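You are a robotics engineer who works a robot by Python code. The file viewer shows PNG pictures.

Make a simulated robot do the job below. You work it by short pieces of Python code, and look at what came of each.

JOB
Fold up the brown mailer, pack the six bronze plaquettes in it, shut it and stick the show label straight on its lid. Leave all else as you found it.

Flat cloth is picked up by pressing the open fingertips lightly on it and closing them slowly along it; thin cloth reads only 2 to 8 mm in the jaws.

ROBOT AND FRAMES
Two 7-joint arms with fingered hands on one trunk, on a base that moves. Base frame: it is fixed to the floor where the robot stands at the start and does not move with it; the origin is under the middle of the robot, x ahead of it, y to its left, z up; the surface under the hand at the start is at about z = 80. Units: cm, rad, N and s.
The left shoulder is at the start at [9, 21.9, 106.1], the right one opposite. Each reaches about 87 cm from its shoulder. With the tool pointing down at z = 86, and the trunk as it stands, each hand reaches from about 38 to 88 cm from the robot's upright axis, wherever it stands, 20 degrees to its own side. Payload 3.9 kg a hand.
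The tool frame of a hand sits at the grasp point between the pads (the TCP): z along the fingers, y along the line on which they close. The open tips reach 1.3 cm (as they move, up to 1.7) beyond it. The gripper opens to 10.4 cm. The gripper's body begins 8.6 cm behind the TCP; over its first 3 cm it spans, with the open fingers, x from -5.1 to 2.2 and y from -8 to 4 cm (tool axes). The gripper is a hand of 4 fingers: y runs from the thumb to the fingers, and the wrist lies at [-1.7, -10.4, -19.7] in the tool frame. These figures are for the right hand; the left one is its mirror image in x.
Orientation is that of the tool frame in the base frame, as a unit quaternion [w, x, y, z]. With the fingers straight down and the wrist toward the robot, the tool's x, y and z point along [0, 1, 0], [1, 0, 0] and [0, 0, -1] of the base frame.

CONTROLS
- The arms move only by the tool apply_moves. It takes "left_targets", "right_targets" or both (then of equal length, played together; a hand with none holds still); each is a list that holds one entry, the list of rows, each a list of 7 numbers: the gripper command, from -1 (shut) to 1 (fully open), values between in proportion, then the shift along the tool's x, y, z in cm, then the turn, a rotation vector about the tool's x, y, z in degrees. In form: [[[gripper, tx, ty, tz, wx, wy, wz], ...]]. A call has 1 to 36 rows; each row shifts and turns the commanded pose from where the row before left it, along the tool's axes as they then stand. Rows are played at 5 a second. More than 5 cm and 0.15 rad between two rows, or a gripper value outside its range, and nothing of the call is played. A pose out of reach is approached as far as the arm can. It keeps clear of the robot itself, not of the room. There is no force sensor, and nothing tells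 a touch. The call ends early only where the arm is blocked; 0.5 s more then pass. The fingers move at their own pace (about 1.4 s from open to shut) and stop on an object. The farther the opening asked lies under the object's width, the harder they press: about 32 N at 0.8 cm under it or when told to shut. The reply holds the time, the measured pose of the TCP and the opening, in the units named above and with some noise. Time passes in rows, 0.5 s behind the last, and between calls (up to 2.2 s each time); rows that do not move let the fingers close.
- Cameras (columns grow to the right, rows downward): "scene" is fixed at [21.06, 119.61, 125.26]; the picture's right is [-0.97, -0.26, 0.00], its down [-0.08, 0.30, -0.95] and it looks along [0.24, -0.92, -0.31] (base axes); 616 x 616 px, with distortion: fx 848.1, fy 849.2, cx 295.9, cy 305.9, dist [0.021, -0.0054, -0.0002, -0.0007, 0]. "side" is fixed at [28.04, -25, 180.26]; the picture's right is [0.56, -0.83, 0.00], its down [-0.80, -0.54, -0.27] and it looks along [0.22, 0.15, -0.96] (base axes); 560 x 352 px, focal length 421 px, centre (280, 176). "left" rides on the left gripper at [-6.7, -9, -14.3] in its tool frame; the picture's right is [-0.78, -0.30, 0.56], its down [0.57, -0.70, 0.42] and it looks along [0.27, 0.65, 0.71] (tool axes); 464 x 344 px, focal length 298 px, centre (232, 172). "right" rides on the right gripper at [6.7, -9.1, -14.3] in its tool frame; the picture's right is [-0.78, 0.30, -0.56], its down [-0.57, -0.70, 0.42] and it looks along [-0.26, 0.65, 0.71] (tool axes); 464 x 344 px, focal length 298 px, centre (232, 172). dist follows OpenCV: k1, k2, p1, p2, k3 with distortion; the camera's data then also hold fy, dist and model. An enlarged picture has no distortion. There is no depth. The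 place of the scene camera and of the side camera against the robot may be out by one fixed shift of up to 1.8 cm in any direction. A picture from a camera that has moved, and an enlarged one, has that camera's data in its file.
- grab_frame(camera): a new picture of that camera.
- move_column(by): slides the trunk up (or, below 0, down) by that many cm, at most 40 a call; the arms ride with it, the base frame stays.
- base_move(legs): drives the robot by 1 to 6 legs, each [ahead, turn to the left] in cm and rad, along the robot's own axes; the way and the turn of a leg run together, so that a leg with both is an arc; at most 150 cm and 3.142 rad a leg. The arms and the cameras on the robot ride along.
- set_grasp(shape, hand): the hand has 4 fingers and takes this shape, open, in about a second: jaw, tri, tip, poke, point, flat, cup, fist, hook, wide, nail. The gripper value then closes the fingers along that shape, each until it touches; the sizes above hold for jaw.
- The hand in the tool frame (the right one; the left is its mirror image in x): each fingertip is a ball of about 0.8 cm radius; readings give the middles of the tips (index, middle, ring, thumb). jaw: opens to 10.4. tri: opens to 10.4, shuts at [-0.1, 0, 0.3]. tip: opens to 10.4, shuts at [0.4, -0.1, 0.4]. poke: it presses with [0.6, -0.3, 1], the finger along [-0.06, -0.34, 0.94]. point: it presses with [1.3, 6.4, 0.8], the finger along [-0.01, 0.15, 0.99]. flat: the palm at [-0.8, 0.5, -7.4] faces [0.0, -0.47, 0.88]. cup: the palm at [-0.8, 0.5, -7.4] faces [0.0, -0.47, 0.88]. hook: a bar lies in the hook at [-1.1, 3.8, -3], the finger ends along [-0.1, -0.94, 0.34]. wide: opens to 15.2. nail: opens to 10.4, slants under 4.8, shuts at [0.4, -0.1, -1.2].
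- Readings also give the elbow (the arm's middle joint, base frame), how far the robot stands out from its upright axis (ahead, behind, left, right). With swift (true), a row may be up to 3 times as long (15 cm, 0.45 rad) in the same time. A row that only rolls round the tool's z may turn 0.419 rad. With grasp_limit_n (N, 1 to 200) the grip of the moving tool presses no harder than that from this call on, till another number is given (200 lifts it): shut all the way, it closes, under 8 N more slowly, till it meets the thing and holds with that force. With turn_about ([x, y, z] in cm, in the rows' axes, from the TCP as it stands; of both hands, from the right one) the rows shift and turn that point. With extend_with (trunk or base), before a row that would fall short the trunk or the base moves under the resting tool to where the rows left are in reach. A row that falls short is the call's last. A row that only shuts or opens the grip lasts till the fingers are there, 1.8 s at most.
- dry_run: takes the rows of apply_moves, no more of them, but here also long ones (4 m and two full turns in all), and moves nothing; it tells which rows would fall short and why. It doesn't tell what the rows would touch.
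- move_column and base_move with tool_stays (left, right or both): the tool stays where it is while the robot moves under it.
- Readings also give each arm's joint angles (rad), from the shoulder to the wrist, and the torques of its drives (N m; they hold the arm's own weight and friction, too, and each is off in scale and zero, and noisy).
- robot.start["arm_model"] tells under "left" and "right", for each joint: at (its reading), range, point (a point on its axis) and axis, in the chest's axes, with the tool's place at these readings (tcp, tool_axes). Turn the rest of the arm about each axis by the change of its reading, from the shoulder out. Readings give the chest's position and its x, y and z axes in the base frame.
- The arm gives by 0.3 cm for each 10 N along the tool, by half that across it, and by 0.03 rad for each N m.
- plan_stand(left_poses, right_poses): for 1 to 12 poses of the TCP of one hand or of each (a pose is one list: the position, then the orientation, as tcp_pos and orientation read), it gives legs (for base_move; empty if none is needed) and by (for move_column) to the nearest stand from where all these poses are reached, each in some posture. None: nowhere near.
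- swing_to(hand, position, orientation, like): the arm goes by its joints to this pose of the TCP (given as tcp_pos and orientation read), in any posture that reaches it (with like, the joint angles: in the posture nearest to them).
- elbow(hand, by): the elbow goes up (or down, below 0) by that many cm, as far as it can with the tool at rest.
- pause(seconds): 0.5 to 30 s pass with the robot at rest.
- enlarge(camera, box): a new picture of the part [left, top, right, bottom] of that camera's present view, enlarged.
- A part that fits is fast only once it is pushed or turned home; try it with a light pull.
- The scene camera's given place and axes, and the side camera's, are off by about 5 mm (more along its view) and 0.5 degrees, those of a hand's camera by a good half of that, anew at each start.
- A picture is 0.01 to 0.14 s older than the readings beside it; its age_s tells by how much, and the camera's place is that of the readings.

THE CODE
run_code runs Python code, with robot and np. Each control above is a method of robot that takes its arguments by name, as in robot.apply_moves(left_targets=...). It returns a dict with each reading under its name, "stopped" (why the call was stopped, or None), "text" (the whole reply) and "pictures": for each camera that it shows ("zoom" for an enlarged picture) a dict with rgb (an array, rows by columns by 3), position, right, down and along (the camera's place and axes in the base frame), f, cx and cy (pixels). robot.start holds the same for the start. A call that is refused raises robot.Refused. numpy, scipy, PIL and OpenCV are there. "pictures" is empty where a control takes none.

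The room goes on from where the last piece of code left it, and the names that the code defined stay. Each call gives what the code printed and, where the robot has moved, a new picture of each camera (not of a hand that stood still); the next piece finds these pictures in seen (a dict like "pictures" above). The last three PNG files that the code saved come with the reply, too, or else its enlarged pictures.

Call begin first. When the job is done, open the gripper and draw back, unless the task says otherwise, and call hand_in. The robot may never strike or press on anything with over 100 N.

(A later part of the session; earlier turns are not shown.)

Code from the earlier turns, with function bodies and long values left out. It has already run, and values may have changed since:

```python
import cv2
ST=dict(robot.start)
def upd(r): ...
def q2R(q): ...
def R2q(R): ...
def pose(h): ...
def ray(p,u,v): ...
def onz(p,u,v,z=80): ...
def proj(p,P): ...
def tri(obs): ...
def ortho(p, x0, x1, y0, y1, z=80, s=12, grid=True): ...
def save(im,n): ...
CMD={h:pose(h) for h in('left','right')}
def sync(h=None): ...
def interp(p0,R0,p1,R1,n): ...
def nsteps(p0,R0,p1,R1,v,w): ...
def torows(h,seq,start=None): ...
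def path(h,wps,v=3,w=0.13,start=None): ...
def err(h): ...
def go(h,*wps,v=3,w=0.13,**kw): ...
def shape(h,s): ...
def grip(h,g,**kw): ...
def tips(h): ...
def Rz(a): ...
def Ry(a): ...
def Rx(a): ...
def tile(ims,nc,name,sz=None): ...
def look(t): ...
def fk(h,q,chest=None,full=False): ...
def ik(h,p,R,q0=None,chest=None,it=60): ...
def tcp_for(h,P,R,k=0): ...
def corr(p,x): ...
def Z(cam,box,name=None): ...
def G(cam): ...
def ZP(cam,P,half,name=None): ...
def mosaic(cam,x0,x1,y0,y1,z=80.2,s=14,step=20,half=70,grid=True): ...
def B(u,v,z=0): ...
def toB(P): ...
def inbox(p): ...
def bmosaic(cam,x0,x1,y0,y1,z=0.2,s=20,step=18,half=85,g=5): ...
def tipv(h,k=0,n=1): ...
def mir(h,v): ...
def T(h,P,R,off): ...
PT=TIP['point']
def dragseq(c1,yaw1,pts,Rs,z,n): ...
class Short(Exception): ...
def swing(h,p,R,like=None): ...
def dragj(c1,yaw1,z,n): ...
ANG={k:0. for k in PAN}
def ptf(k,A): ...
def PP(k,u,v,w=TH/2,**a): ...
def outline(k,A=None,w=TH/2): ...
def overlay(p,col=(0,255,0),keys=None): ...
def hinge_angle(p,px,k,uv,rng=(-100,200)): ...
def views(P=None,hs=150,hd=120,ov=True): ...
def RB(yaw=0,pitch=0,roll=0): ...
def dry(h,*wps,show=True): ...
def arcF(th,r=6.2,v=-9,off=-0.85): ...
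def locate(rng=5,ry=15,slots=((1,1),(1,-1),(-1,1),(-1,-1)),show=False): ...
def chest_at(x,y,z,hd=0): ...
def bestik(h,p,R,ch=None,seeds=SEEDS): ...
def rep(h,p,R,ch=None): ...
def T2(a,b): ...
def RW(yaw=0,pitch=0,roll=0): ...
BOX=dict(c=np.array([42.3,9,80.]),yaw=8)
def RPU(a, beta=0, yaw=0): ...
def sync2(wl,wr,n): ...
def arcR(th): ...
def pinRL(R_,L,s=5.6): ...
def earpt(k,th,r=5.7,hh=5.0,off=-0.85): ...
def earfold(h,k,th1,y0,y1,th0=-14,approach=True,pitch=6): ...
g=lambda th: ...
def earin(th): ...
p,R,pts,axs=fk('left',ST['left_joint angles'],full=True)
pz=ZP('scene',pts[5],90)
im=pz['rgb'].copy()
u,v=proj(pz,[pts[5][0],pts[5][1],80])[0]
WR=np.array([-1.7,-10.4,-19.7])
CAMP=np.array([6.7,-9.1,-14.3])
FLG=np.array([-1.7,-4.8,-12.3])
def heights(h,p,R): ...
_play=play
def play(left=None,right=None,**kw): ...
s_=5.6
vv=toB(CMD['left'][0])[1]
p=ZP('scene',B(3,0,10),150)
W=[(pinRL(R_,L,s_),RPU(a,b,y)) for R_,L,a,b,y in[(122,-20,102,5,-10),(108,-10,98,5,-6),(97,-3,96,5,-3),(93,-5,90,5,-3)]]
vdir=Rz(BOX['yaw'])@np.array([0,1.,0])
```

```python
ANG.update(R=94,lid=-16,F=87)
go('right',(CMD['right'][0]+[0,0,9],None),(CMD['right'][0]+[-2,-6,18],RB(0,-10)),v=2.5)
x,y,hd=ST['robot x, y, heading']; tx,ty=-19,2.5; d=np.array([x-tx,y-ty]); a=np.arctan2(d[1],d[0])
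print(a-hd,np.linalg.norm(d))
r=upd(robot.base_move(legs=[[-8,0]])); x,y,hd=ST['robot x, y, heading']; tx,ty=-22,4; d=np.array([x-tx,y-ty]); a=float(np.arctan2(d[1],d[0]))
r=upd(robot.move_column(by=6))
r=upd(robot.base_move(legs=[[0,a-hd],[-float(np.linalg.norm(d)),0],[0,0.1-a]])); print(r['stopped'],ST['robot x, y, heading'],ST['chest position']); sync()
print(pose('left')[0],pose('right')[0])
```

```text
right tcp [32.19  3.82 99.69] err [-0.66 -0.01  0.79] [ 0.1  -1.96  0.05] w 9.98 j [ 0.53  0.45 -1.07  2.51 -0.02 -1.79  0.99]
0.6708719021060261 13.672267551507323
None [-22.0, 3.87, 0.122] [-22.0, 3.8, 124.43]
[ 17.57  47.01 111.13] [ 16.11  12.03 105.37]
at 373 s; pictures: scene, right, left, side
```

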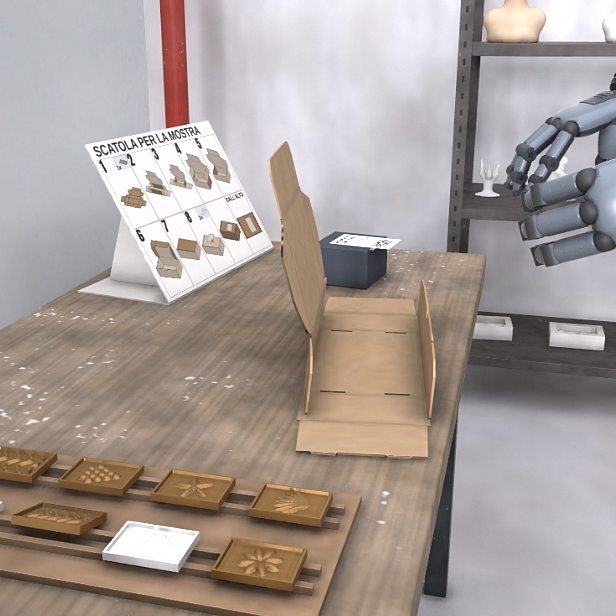

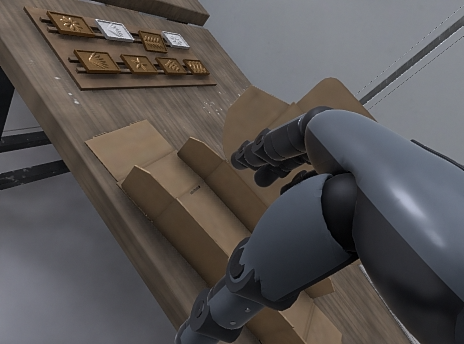

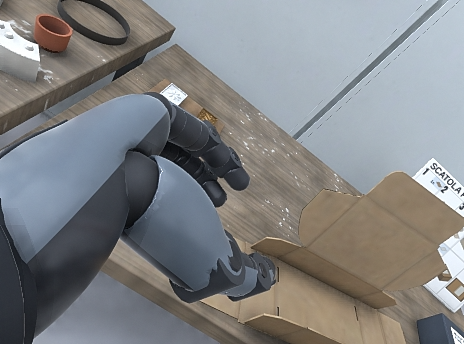

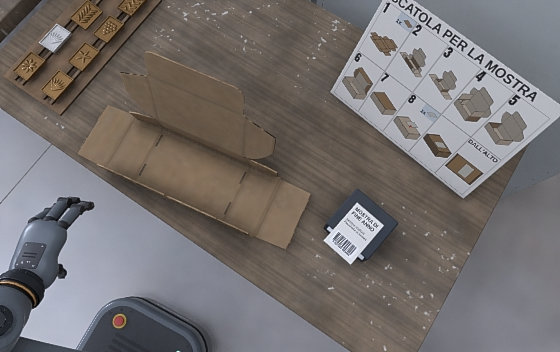

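```python
locate(1,2)
shape('left','point')
Rp=RB(0,2)
swing('right',B(-9,-4,17),Rp)
R=RB(-45,5); swing('left',T('left',B(2,24,18),R,PT),R)
def hold(h,v,u=-7.2,yaw=0,z=1.0,pitch=2):
    Rp=RB(yaw,pitch)
    go(h,(B(u,v,12),Rp),(B(u,v,2.2),Rp),v=2.5,quiet=True); go(h,(B(u,v,z),Rp),v=0.6)
hold('right',-2)
ANG['R']=92
f=earfold('left','eRl',130,-45,-45,pitch=5)
ANG['eRl']=130
p=ZP('scene',B(4,12,5),80); save(overlay(p),'c.png')
go('left',(T('left',earpt('eRl',100),f(95),PT),f(95)),(T('left',earpt('eRl',70),f(60),PT),f(60)),v=1.4,quiet=True)
go('left',(CMD['left'][0]+[-5,8,10],None),v=2.5)
ANG['eRl']=87
views(B(2,10,5),90,80)
```

```text
box [40.95  9.2   9.  ] score 0.422
right swing None [0.04 0.17 0.09] [ 0.13  0.29 -0.08] [0.728, 0.77, -0.956, 2.096, 0.482, -1.513, 1.211]
left swing None [-0.01 -0.04 -0.05] [-0.1  -0.02 -0.05] [0.632, 1.152, -0.579, 1.785, 1.381, -1.124, -0.154]
right tcp [34.36  6.16 81.58] err [0.21 0.06 0.58] [ 0.23 -1.01 -0.33] w 9.95 j [ 0.64  0.6  -1.17  1.71  0.21 -1.18  1.3 ]
left tcp [37.85 23.95 85.54] err [-0.13  0.52 -0.02] [-0.84 -0.31  0.69] w 9.58 j [ 0.67  0.74 -0.85  1.59  0.96 -0.96  0.06]
left tcp [32.04 37.19 95.52] err [-0.01  0.05 -0.04] [-0.15 -0.18  0.05] w 0.03 j [ 0.52  1.19 -0.58  1.89  1.33 -1.04 -0.11]
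at 393 s; pictures: scene, right, left, side, c.png, a.png, b.png
```

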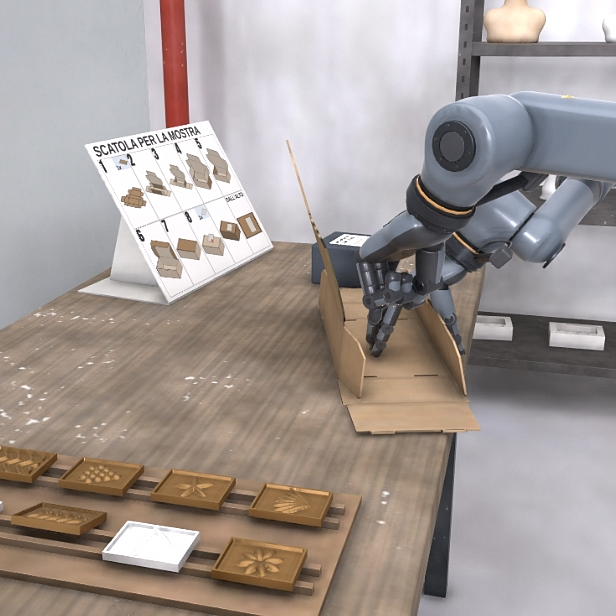

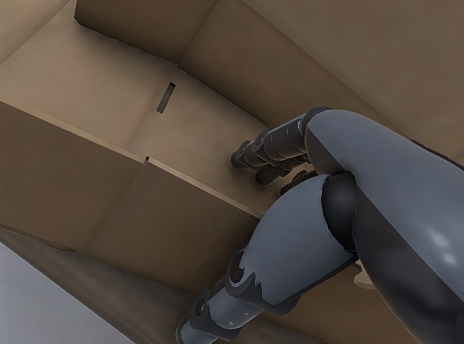

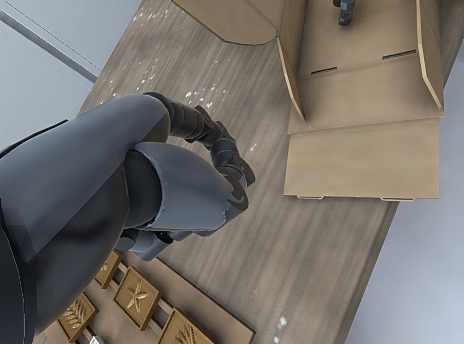

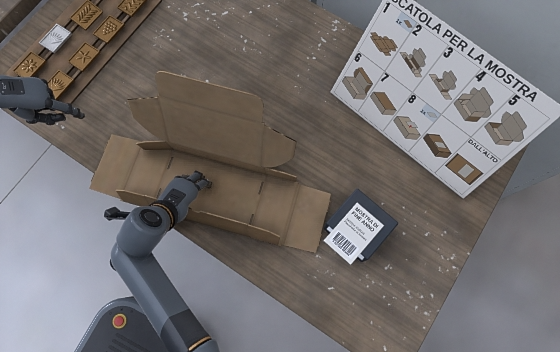

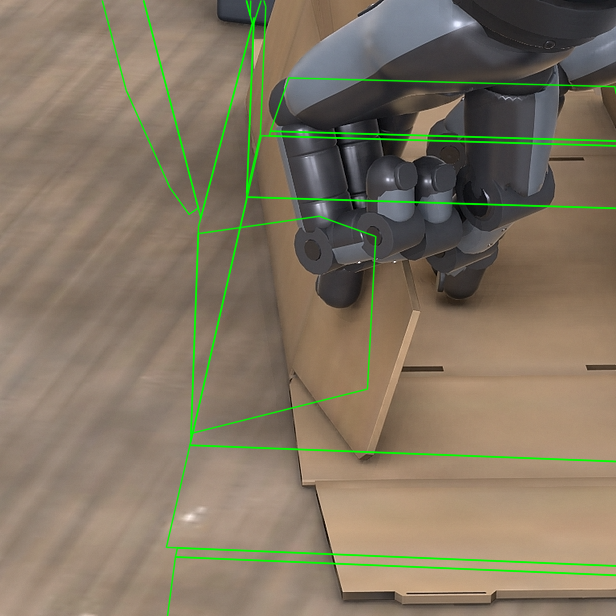

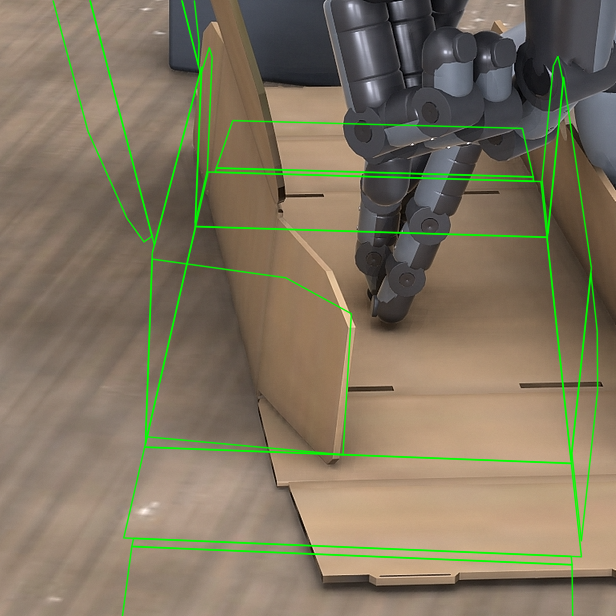

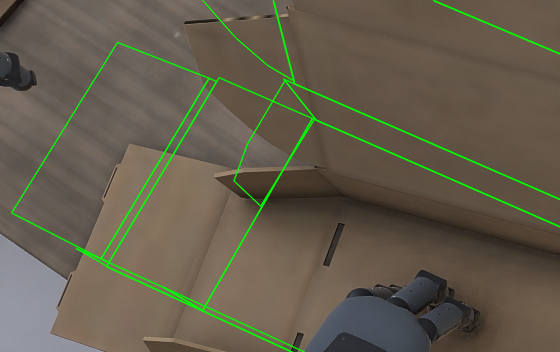

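```python
BOX.update(c=np.array([39.3,5.5,80.]),yaw=18)
locate(3,8)
ANG.update(eRl=22,R=92)
a=robot.start['pictures']['scene']['rgb'][228:292,305:345].astype(float).mean(2); b=G('scene')['rgb'][228:292,305:345].astype(float).mean(2)
p=Z('side',[290,170,410,280],'c.png')
print(toB(tips('right')))
views(B(0,0,5),150,130)
```

```text
box [39.65  3.05 17.7 ] score 0.326
[[ 1.86  4.87  1.21]
 [ 1.77  2.56  1.14]
 [ 1.3   0.2   1.44]
 [-9.72  5.63  1.5 ]]
at 393 s; pictures: c.png, a.png, b.png
```

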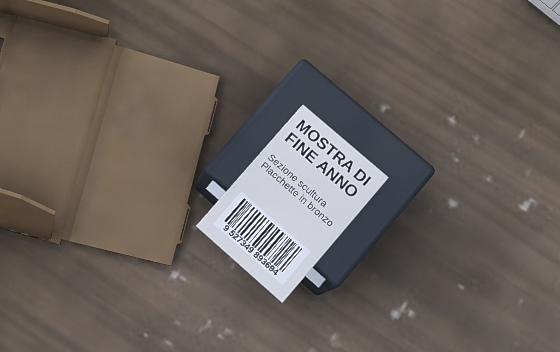

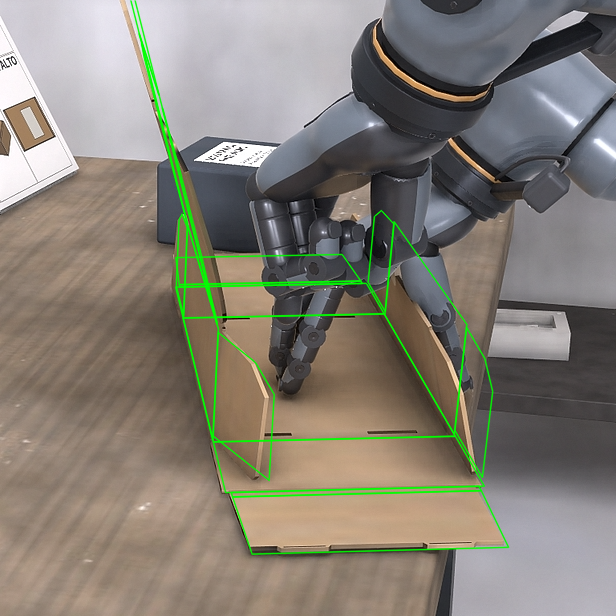

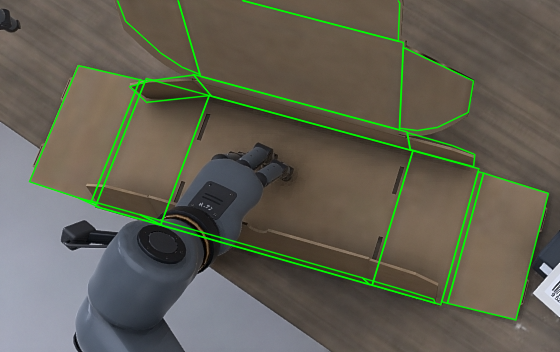

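```python
go('right',(CMD['right'][0]+[0,0,1.6],None),(B(-8,1,2.8),RB(3,2)),v=1,quiet=True)
grip('right',-1,grasp_limit_n=10)
go('right',(CMD['right'][0]+[0.3,7,0],None),v=1.2)
grip('right',1,grasp_limit_n=200)
BOX['c']+=np.array([0.3,7,0]); locate(2.5,10)
ANG.update(eRl=20,R=92,F=90)
views(B(0,0,5),150,130)
```

```text
right tcp [31.74  1.61 82.7 ] err [ 0.02  0.04 -0.1 ] [-0.03 -0.11  0.08] w 4.35 j [ 0.56  0.83 -1.15  1.92  0.3  -1.05  1.1 ]
right tcp [32.15  8.64 82.84] err [0.13 0.07 0.04] [-0.09 -0.2   0.08] w 0.76 j [ 0.66  0.63 -1.2   1.78  0.28 -1.13  1.14]
right tcp [32.14  8.6  82.81] err [0.12 0.03 0.01] [-0.09 -0.2   0.08] w 10.18 j [ 0.66  0.63 -1.2   1.78  0.28 -1.13  1.14]
box [37.95 11.4   6.2 ] score 0.042
at 403 s; pictures: scene, right, side, a.png, b.png
```

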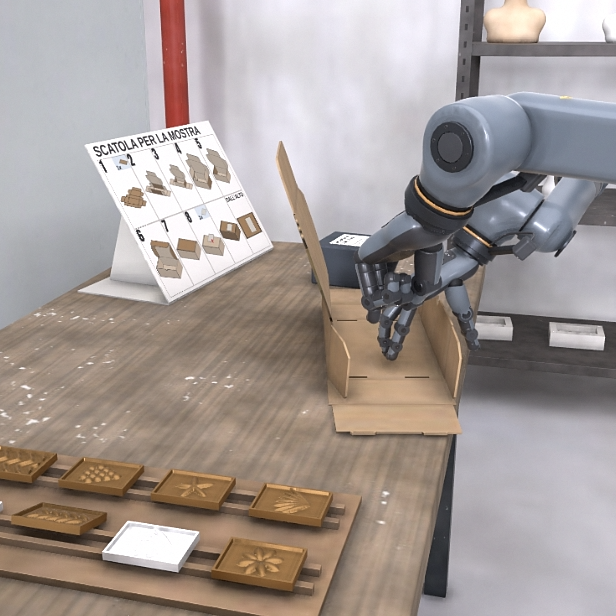

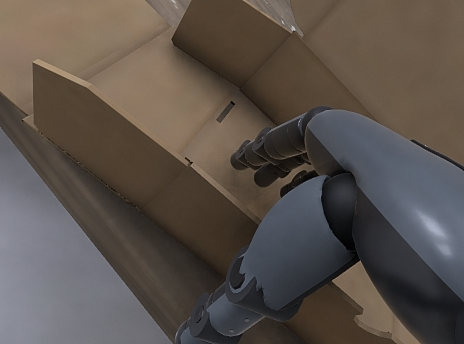

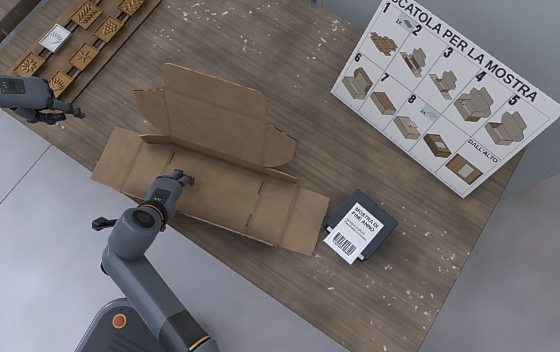

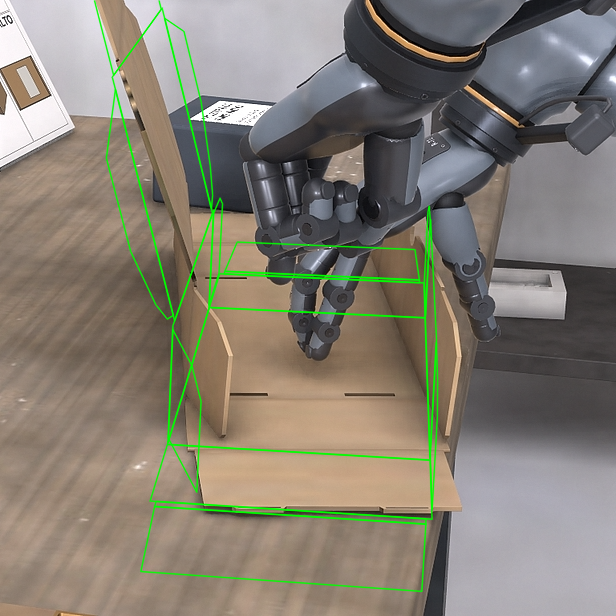

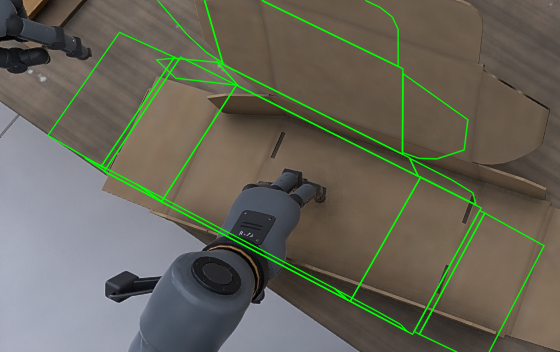

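```python
BOX.update(c=np.array([40,3.5,80.]),yaw=14); locate(2.5,6)
go('right',(B(-8,1,3),RB(6,2)),v=1.5,quiet=True)
grip('right',-1)
go('right',(CMD['right'][0]+[1.0,7,0.1],RB(10,2)),v=1.2)
grip('right',1)
BOX['c']+=np.array([1,7,0]); locate(2.5,10)
views(B(0,0,5),150,130)
```

```text
box [40.15  3.5  14.3 ] score 0.319
right tcp [32.1   2.51 82.88] err [-0.05  0.02 -0.12] [-0.1  -0.21  0.07] w 0.0 j [ 0.59  0.81 -1.16  1.9   0.3  -1.06  1.12]
right tcp [33.22  9.46 82.94] err [ 0.07 -0.03 -0.16] [ 0.13 -0.15  0.04] w 0.0 j [ 0.69  0.61 -1.19  1.74  0.33 -1.08  1.07]
right tcp [33.22  9.44 82.94] err [ 0.07 -0.05 -0.16] [-0.12 -0.12  0.04] w 10.38 j [ 0.69  0.61 -1.2   1.74  0.33 -1.08  1.07]
box [40.8 10.6 16.4] score 0.414
at 413 s; pictures: scene, right, side, a.png, b.png
```

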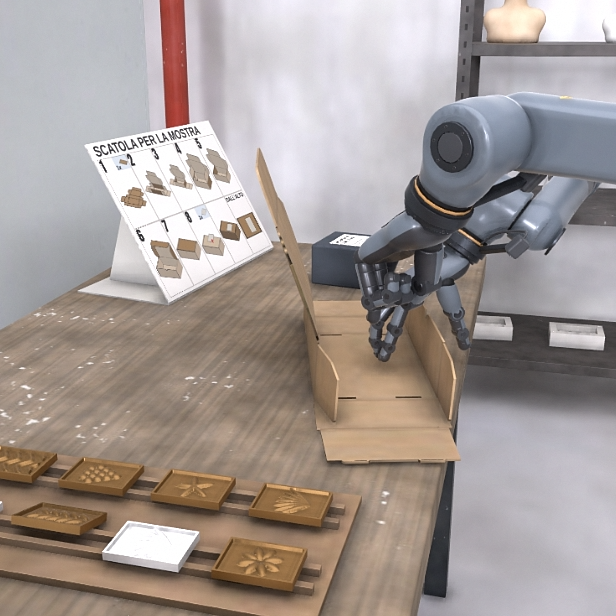

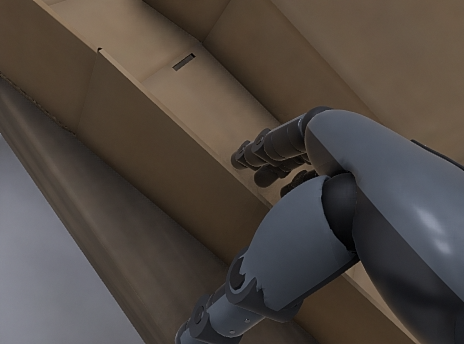

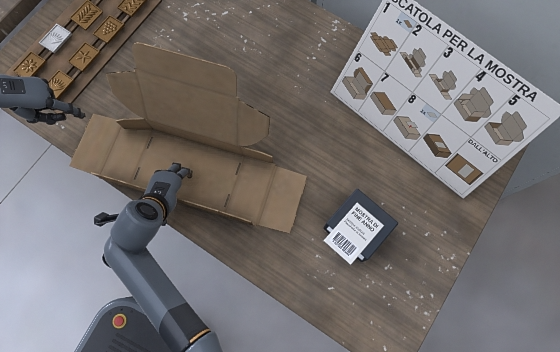

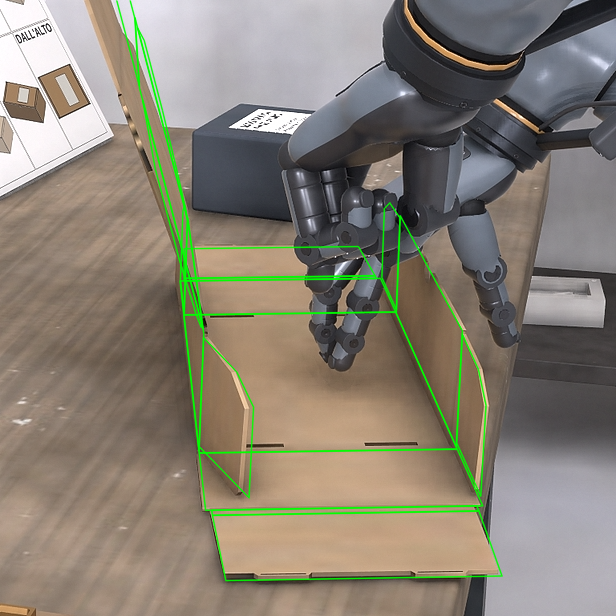

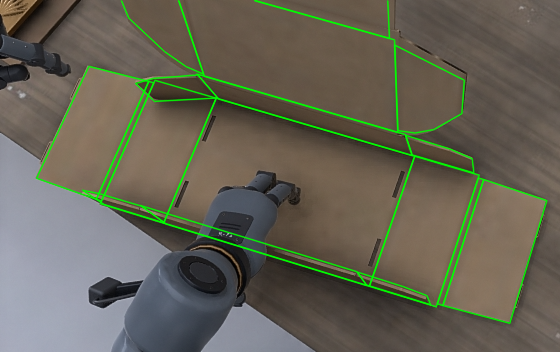

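```python
Rp=RB(0,3)
go('right',(B(-7.3,0,2.4),Rp),v=1.5,quiet=True); go('right',(B(-7.3,0,1.0),Rp),v=0.6)
def earpath(h,k,ths,yaw=-45,hh=2.2,r=6.2,wall=86,pitch=4):
    sg=1 if h=='left' else -1; R=RB(sg*yaw,pitch); old=ANG[k[1]]; ANG[k[1]]=wall
    W=[(T(h,earpt(k,th,r,hh),R,PT),R) for th in ths]; ANG[k[1]]=old; return W
W=earpath('left','eRl',[0,12,24,36,48,60])
go('left',(W[0][0]+[-1,3,10],W[0][1]),(W[0][0]+[0,1,4],W[0][1]),W[0],v=2.5)
go('left',*W[1:],v=1.4)
locate(2,5); ANG['eRl']=60
views(B(2,10,5),90,80)
```

```text
right tcp [33.8   8.58 81.68] err [0.   0.04 0.68] [ 0.17 -1.09 -0.3 ] w 10.36 j [ 0.68  0.58 -1.19  1.69  0.27 -1.13  1.2 ]
left tcp [39.53 34.65 82.68] err [ 0.04 -0.21 -0.07] [-0.07  0.12 -0.16] w 0.03 j [ 0.63  0.82 -0.78  1.42  1.08 -0.87 -0.1 ]
left tcp [34.55 31.06 83.23] err [0.03 0.01 0.07] [ 0.09  0.08 -0.01] w 0.03 j [ 0.5   0.89 -0.79  1.69  0.92 -0.88  0.11]
box [40.8 10.6 16.5] score 0.326
at 419 s; pictures: scene, right, left, side, a.png, b.png
```

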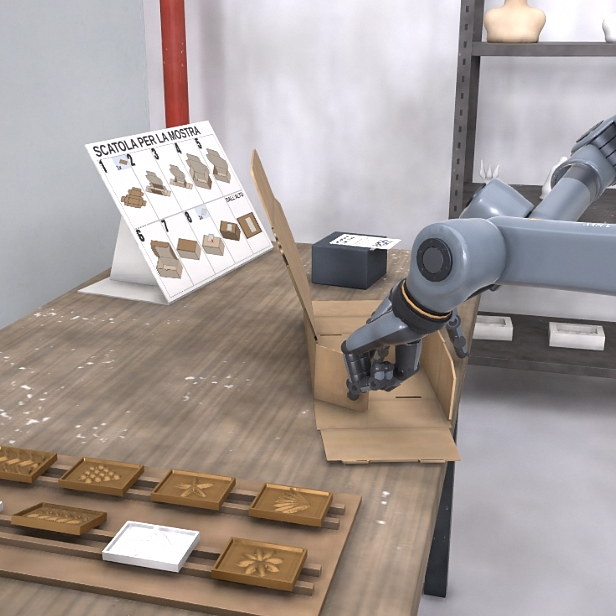

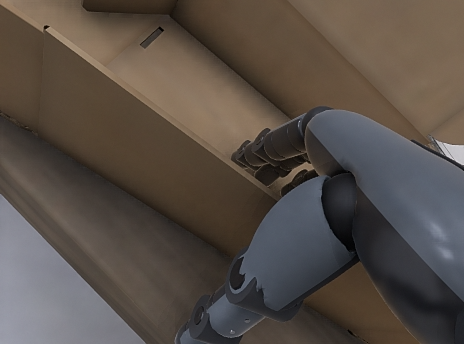

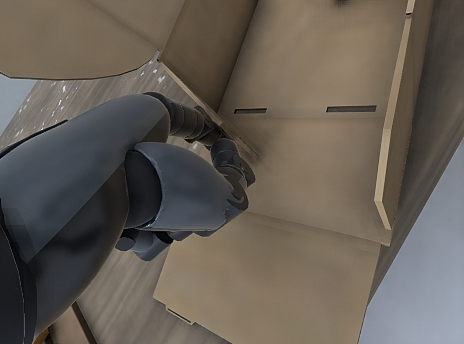

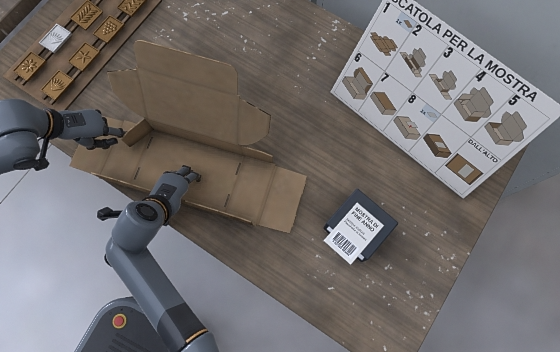

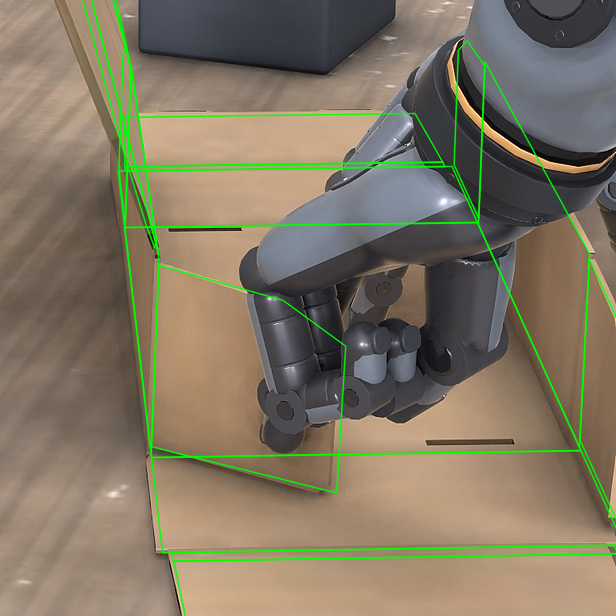

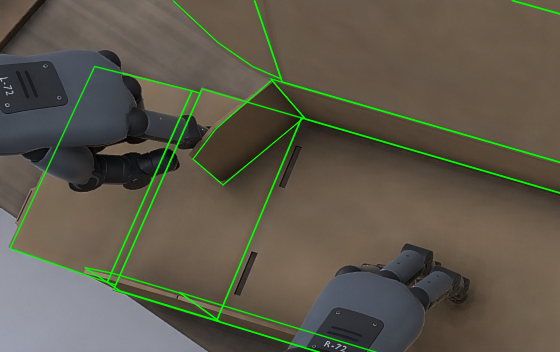

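```python
go('left',*earpath('left','eRl',[72,84,96,108,120,130],wall=88),v=1.4)
go('left',*earpath('left','eRl',[110,90,70],wall=88),v=1.4,quiet=True)
go('left',(CMD['left'][0]+[-2,5,1],None),(CMD['left'][0]+[-5,8,10],None),v=2.5)
locate(2,5); ANG['eRl']=87;ANG['R']=90
views(B(2,10,5),90,80)
for th in(-14,60,130):
    for yaw in(-45,-80,-110):
        W=earpath('left','eFl',[th],yaw); print(th,yaw,rep('left',*W[0]))
```

```text
left tcp [35.83 23.92 83.02] err [-0.12 -0.06  0.01] [-0.11 -0.04 -0.1 ] w 9.61 j [ 0.56  0.74 -0.85  1.66  0.78 -0.94  0.24]
left tcp [28.89 37.91 92.98] err [-0.18 -0.06 -0.03] [ 0.15 -0.02 -0.11] w 9.61 j [ 0.35  1.26 -0.56  2.01  1.19 -0.93  0.08]
box [40.8 10.6 16.5] score 0.31
-14 -45 l q=[ 0.01  0.97 -0.6   2.15  0.63 -0.94  0.23] e=0.0,0 m=0.36
-14 -80 l q=[ 0.5   1.2  -0.93  1.93  1.46 -0.79 -0.6 ] e=0.0,0 m=0.58
-14 -110 l q=[ 0.66  0.98 -0.89  1.6   1.7  -1.18 -1.26] e=0.0,0 m=0.83
60 -45 l q=[ 0.32  0.98 -0.77  1.94  0.78 -0.88  0.26] e=0.0,0 m=0.58
60 -80 l q=[ 0.62  0.99 -0.87  1.63  1.5  -0.94 -0.72] e=0.0,0 m=0.88
60 -110 l q=[ 0.91  0.8  -1.01  1.18  1.81 -1.23 -1.41] e=0.0,0 m=0.77
130 -45 l q=[ 0.42  0.78 -0.82  1.86  0.65 -0.99  0.33] e=0.0,0 m=0.65
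130 -80 l q=[ 0.66  0.8  -0.86  1.58  1.33 -0.99 -0.6 ] e=0.0,0 m=0.94
130 -110 l q=[ 0.98  0.64 -1.04  1.09  1.76 -1.21 -1.33] e=0.0,0 m=0.80
at 424 s; pictures: scene, left, side, a.png, b.png
```

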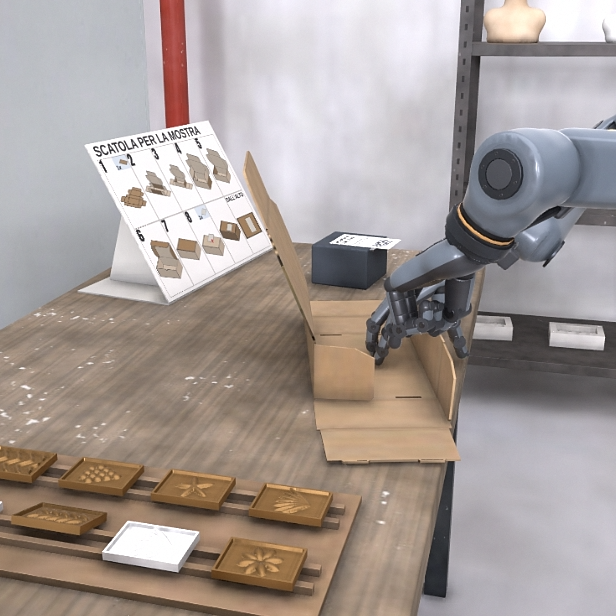

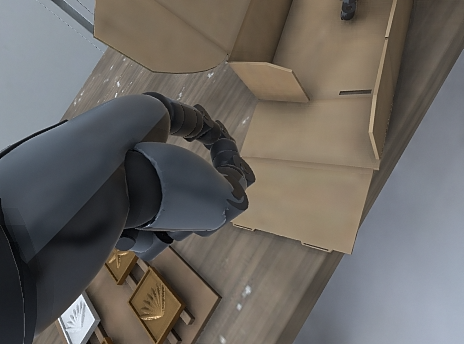

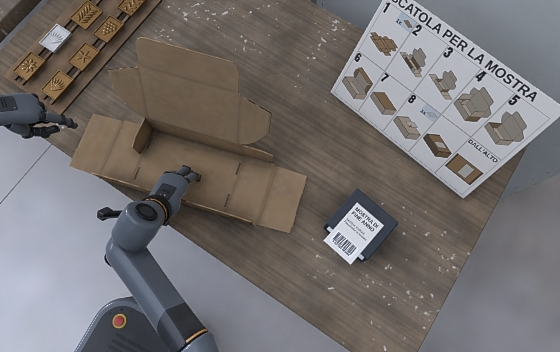

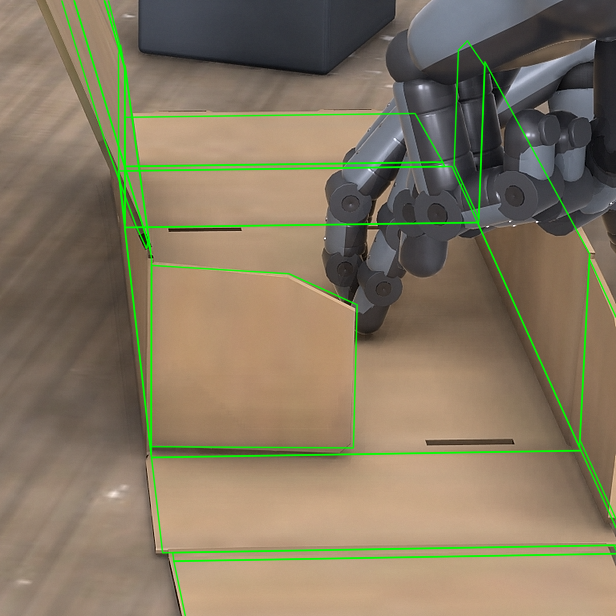

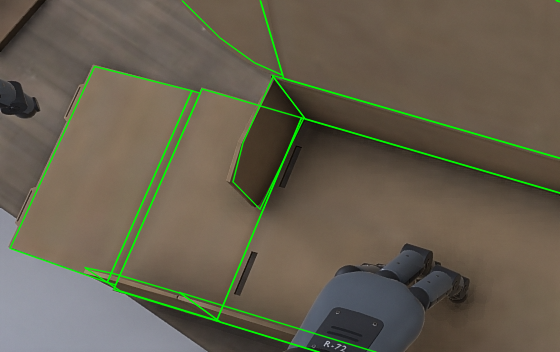

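```python
ANG['eRl']=85
W=earpath('left','eFl',[-14,0,12,24,36,48,60,72,84,96,108,120,131],yaw=-70,wall=87)
go('left',(W[0][0]+[0,3,10],W[0][1]),(W[0][0]+[0,1,4],W[0][1]),W[0],v=2.5)
go('left',*W[1:7],v=1.4)
assert np.linalg.norm(err('left')[0])<0.35
go('left',*W[7:],v=1.4)
go('left',*earpath('left','eFl',[110,90,70],yaw=-70,wall=88),v=1.4,quiet=True)
go('left',(CMD['left'][0]+[-2,5,1],None),(CMD['left'][0]+[-5,10,12],None),v=2.5)
locate(2,5); ANG['eFl']=85
views(B(0,10,5),90,80)
```

```text
left tcp [22.86 30.23 82.75] err [-0.01 -0.31  0.06] [0.1  0.03 0.26] w 9.61 j [ 0.27  1.13 -0.72  2.02  1.19 -0.85 -0.35]
left tcp [30.48 30.98 83.01] err [ 0.07  0.11 -0.07] [0.1  0.03 0.26] w 9.61 j [ 0.48  0.97 -0.75  1.74  1.28 -0.93 -0.46]
left tcp [32.91 24.03 83.27] err [-0.    0.01  0.17] [0.1  0.03 0.37] w 0.01 j [ 0.59  0.83 -0.85  1.7   1.15 -0.94 -0.31]
left tcp [26.34 40.37 94.82] err [ 0.04  0.18 -0.19] [ 0.13 -0.08  0.26] w 9.62 j [ 0.38  1.36 -0.48  1.93  1.66 -1.03 -0.59]
box [40.95 10.7  15.9 ] score 0.208
at 434 s; pictures: scene, left, side, a.png, b.png
```

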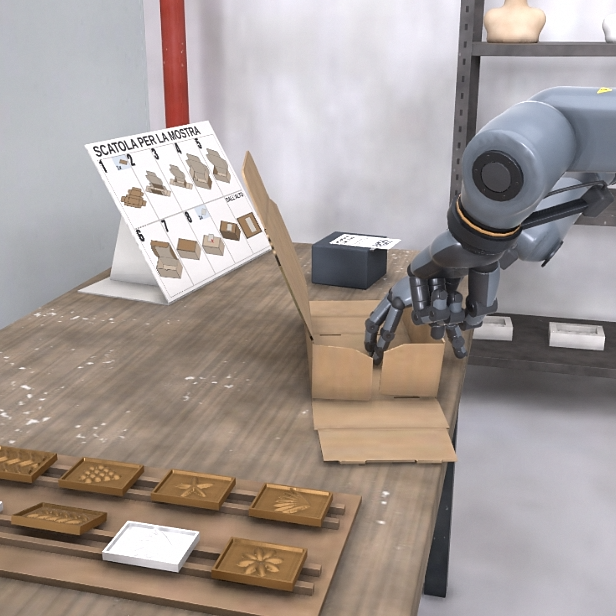

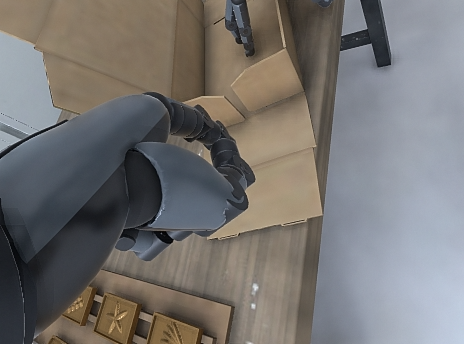

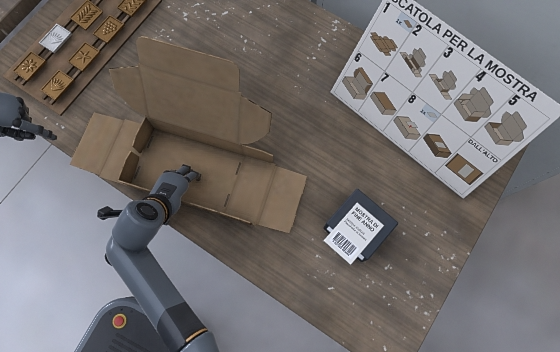

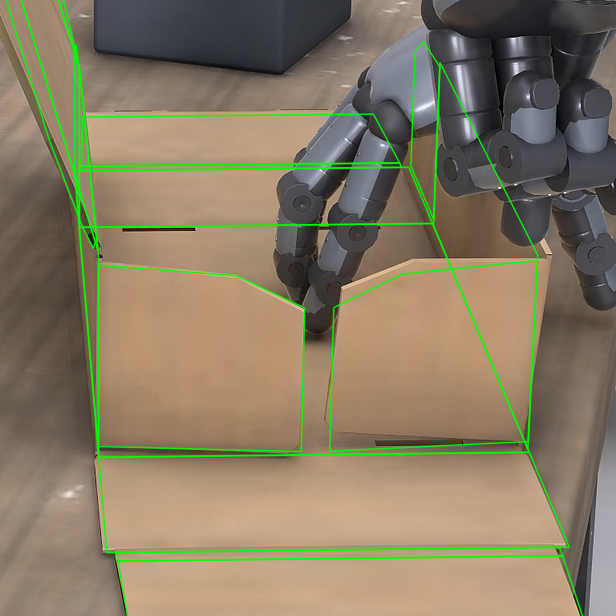

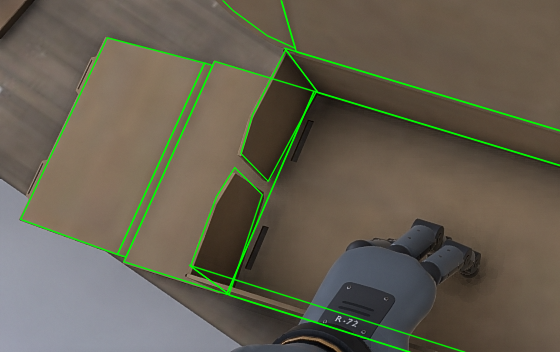

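```python
ANG['F']=86
def shift_box(h,c1,yaw1,vp=0,bias=None,z=3):
    bias=(6 if h=='right' else -6) if bias is None else bias
    go(h,(CMD[h][0]+[0,0,1.6],None),(B(-8.1,vp,z),RB(bias,2)),v=1.5,quiet=True)
    grip(h,-1,quiet=True)
    c0=BOX['c'].copy();y0=BOX['yaw']; W=[]
    for f_ in np.linspace(0,1,7)[1:]:
        BOX['c']=c0+(np.array([*c1,80.])-c0)*f_; BOX['yaw']=y0+(yaw1-y0)*f_
        W.append((B(-8.1,vp,z+0.05),RB(bias,2)))
    go(h,*W,v=1.2,w=0.06); grip(h,1,quiet=True)
shift_box('right',(39.3,10),23,vp=-1)
Rp=RB(0,3)
go('right',(B(-7.3,-4,2.6),Rp),v=1.5,quiet=True); go('right',(B(-7.3,-4,1.0),Rp),v=0.6)
locate(2.5,8)
shape('left','flat')
views(B(0,10,5),130,110)
print(B(-7.35,28.55),B(-3.5,27.5))
```

```text
right tcp [32.17  5.94 83.17] err [-0.06  0.03  0.12] [ 0.26 -0.01 -0.34] w 0.0 j [ 0.65  0.74 -1.18  1.84  0.37 -1.01  0.99]
right tcp [34.29  3.55 81.73] err [0.15 0.08 0.73] [ 0.44 -1.18  0.  ] w 10.36 j [ 0.64  0.75 -1.17  1.78  0.35 -0.99  1.05]
box [39.1   9.55 21.7 ] score 0.209
[21.71 33.36 80.  ] [25.68 33.81 80.  ]
at 446 s; pictures: scene, right, left, side, a.png, b.png
```

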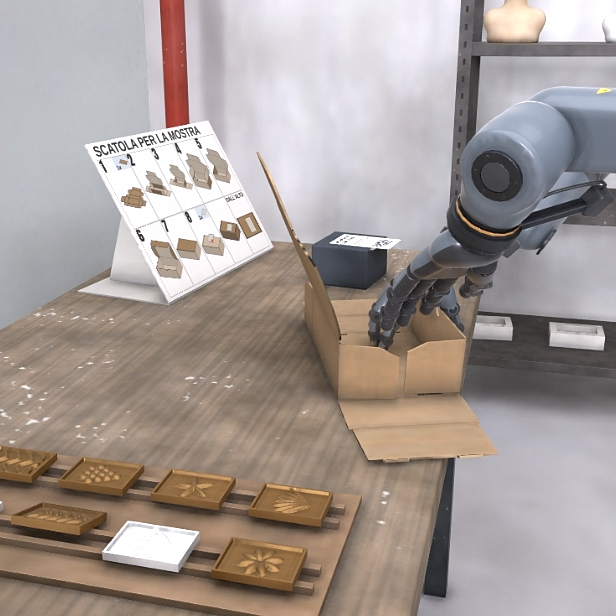

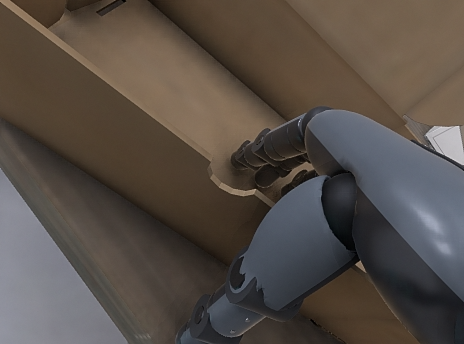

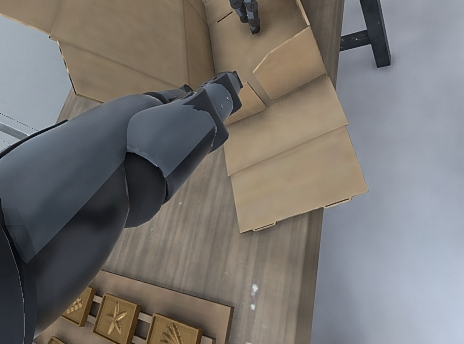

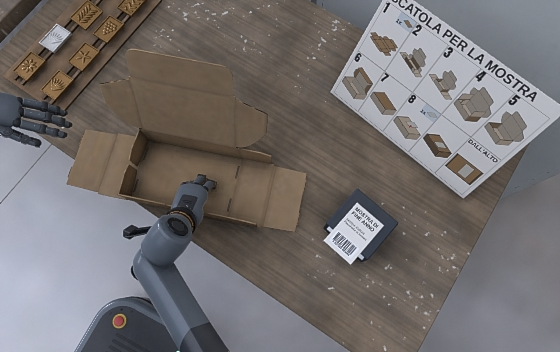

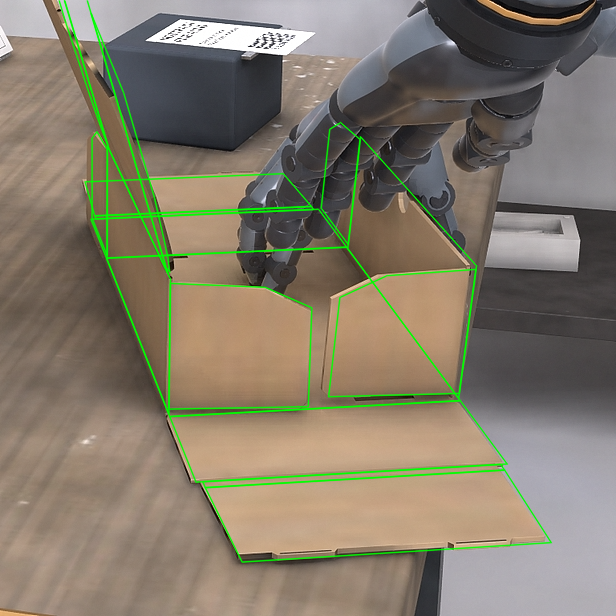

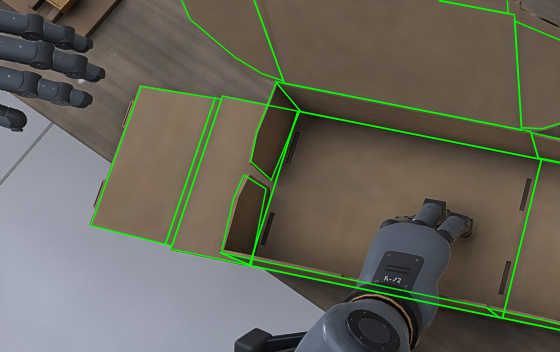

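```python
FRL=np.array([-3.88,9.55,-2.3])   # ring tip, right-hand convention
print(ST['left_fingertips'])
Rs_=RB(-82,-22)
W=[(T('left',B(-5,33,8),RB(-80,-12),FRL),RB(-80,-12)),(T('left',B(-4.2,32,-1.9),Rs_,FRL),Rs_),(T('left',B(-3.7,27.2,-1.9),Rs_,FRL),Rs_)]
dry('left',*W)
go('left',*W[:2],v=2.5); go('left',W[2],v=1.2)
print(toB(tips('left')))
def sidept(sv,th,r,u=0,off=0.9):
    t=np.radians(th); return B(u,sv*(12.4+r*np.cos(t)+off*np.sin(t)),r*np.sin(t)-off*np.cos(t)+0.13)
W=[(T('left',B(-3.7,27.1,0.2),Rs_,FRL),Rs_)]
for th,r,u,pi in[(12,14.3,-3,-22),(20,13.8,-1,-22),(28,13.4,1,-22),(36,13.2,2,-22),(44,13,2.5,-22),(52,13,2.5,-22)]:
    R=RB(-82-th/52*6,pi); W.append((T('left',sidept(1,th,r,u),R,FRL),R))
go('left',*W,v=1.5)
ANG.update(Sl=42,Pl=8,Il=8)
views(B(0,14,6),110,100)
```

```text
[[-1.61, 9.26, -2.09], [1.13, 9.71, -1.25], [3.81, 8.71, -1.37], [-4.24, 5.41, -4.57]]
every row is in reach
left fingertips at the last pose, as now bent (base frame): [[20.7, 30.9, 77.8], [23.4, 31.6, 77.1], [25.3, 33.8, 76.9], [16.2, 33.6, 78.7]]
left tcp [15.96 42.69 72.51] err [-0.08 -0.06  0.12] [ 0.17  0.02 -0.06] w 0.0 j [-0.04  0.93 -0.28  1.36  2.12 -1.06 -1.74]
left tcp [18.13 38.57 72.38] err [-0.14  0.1  -0.01] [ 0.14  0.13 -0.08] w 0.0 j [-0.01  0.92 -0.36  1.45  2.07 -0.95 -1.66]
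[[ -9.32  26.52  -1.85]
 [ -6.37  25.75  -1.92]
 [ -3.75  27.25  -1.72]
 [-12.37  30.83  -1.15]]
left tcp [26.93 35.77 84.01] err [ 0.08 -0.08 -0.1 ] [ 0.12 -0.24  0.35] w 0.0 j [ 0.23  1.   -0.39  1.55  2.02 -1.03 -1.37]
at 454 s; pictures: scene, left, side, a.png, b.png
```

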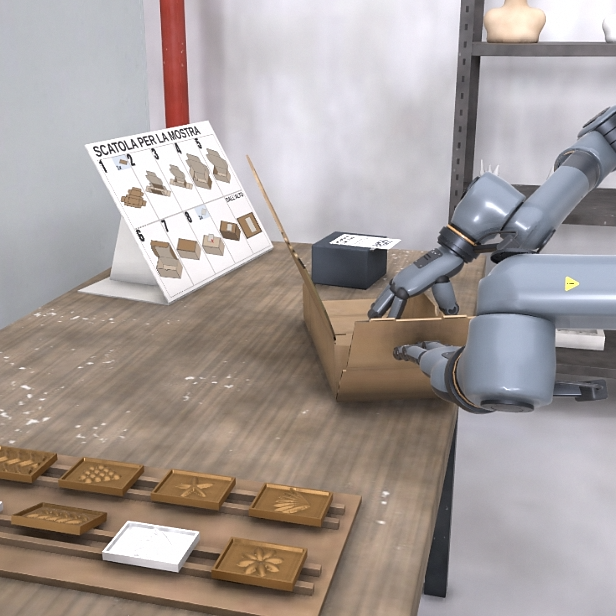

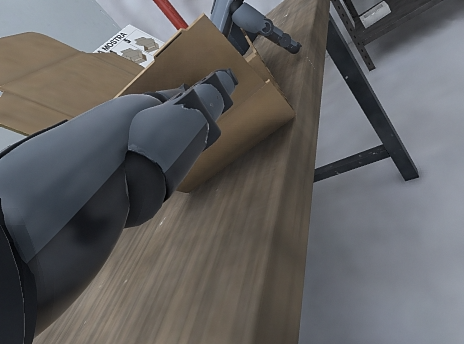

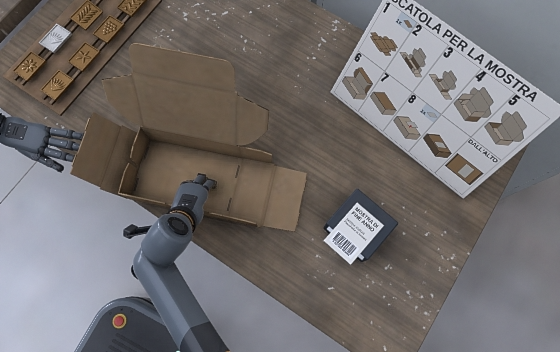

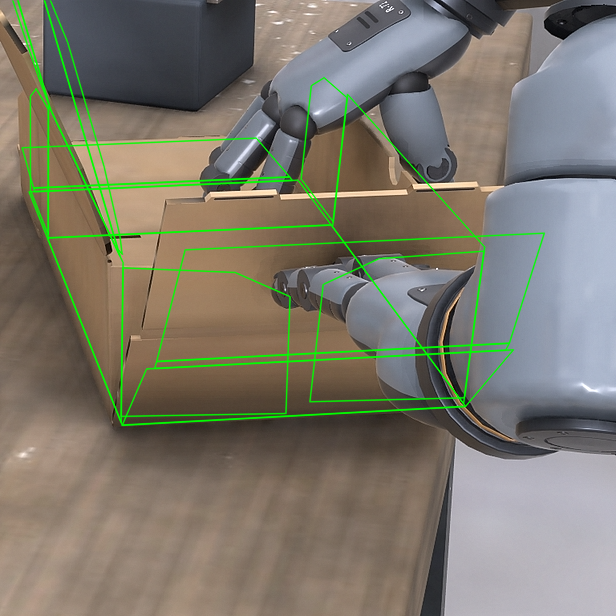

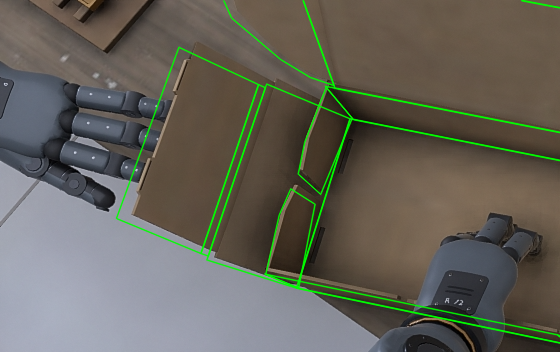

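```python
locate(1.5,4,slots=((1,-1),(-1,-1),(1,1)))
FM2=np.array([-1.13,10.0,-1.5])
W=[]
for th,r,pi in[(62,13,-20),(72,13,-18),(82,13,-15),(92,13,-12)]:
    R=RB(-88,pi); W.append((T('left',sidept(1,th,r,-0.3),R,FM2),R))
go('left',*W,v=1.5)
ANG.update(Sl=86,Pl=8,Il=8)
views(B(0,12,8),110,100)
```

```text
box [39.3   9.65 21.3 ] score 0.278
left tcp [29.53 29.87 89.57] err [-0.04  0.11 -0.04] [ 0.04 -0.06  0.39] w 0.0 j [ 0.42  1.07 -0.56  1.78  1.76 -0.95 -0.92]
at 456 s; pictures: scene, left, side, a.png, b.png
```

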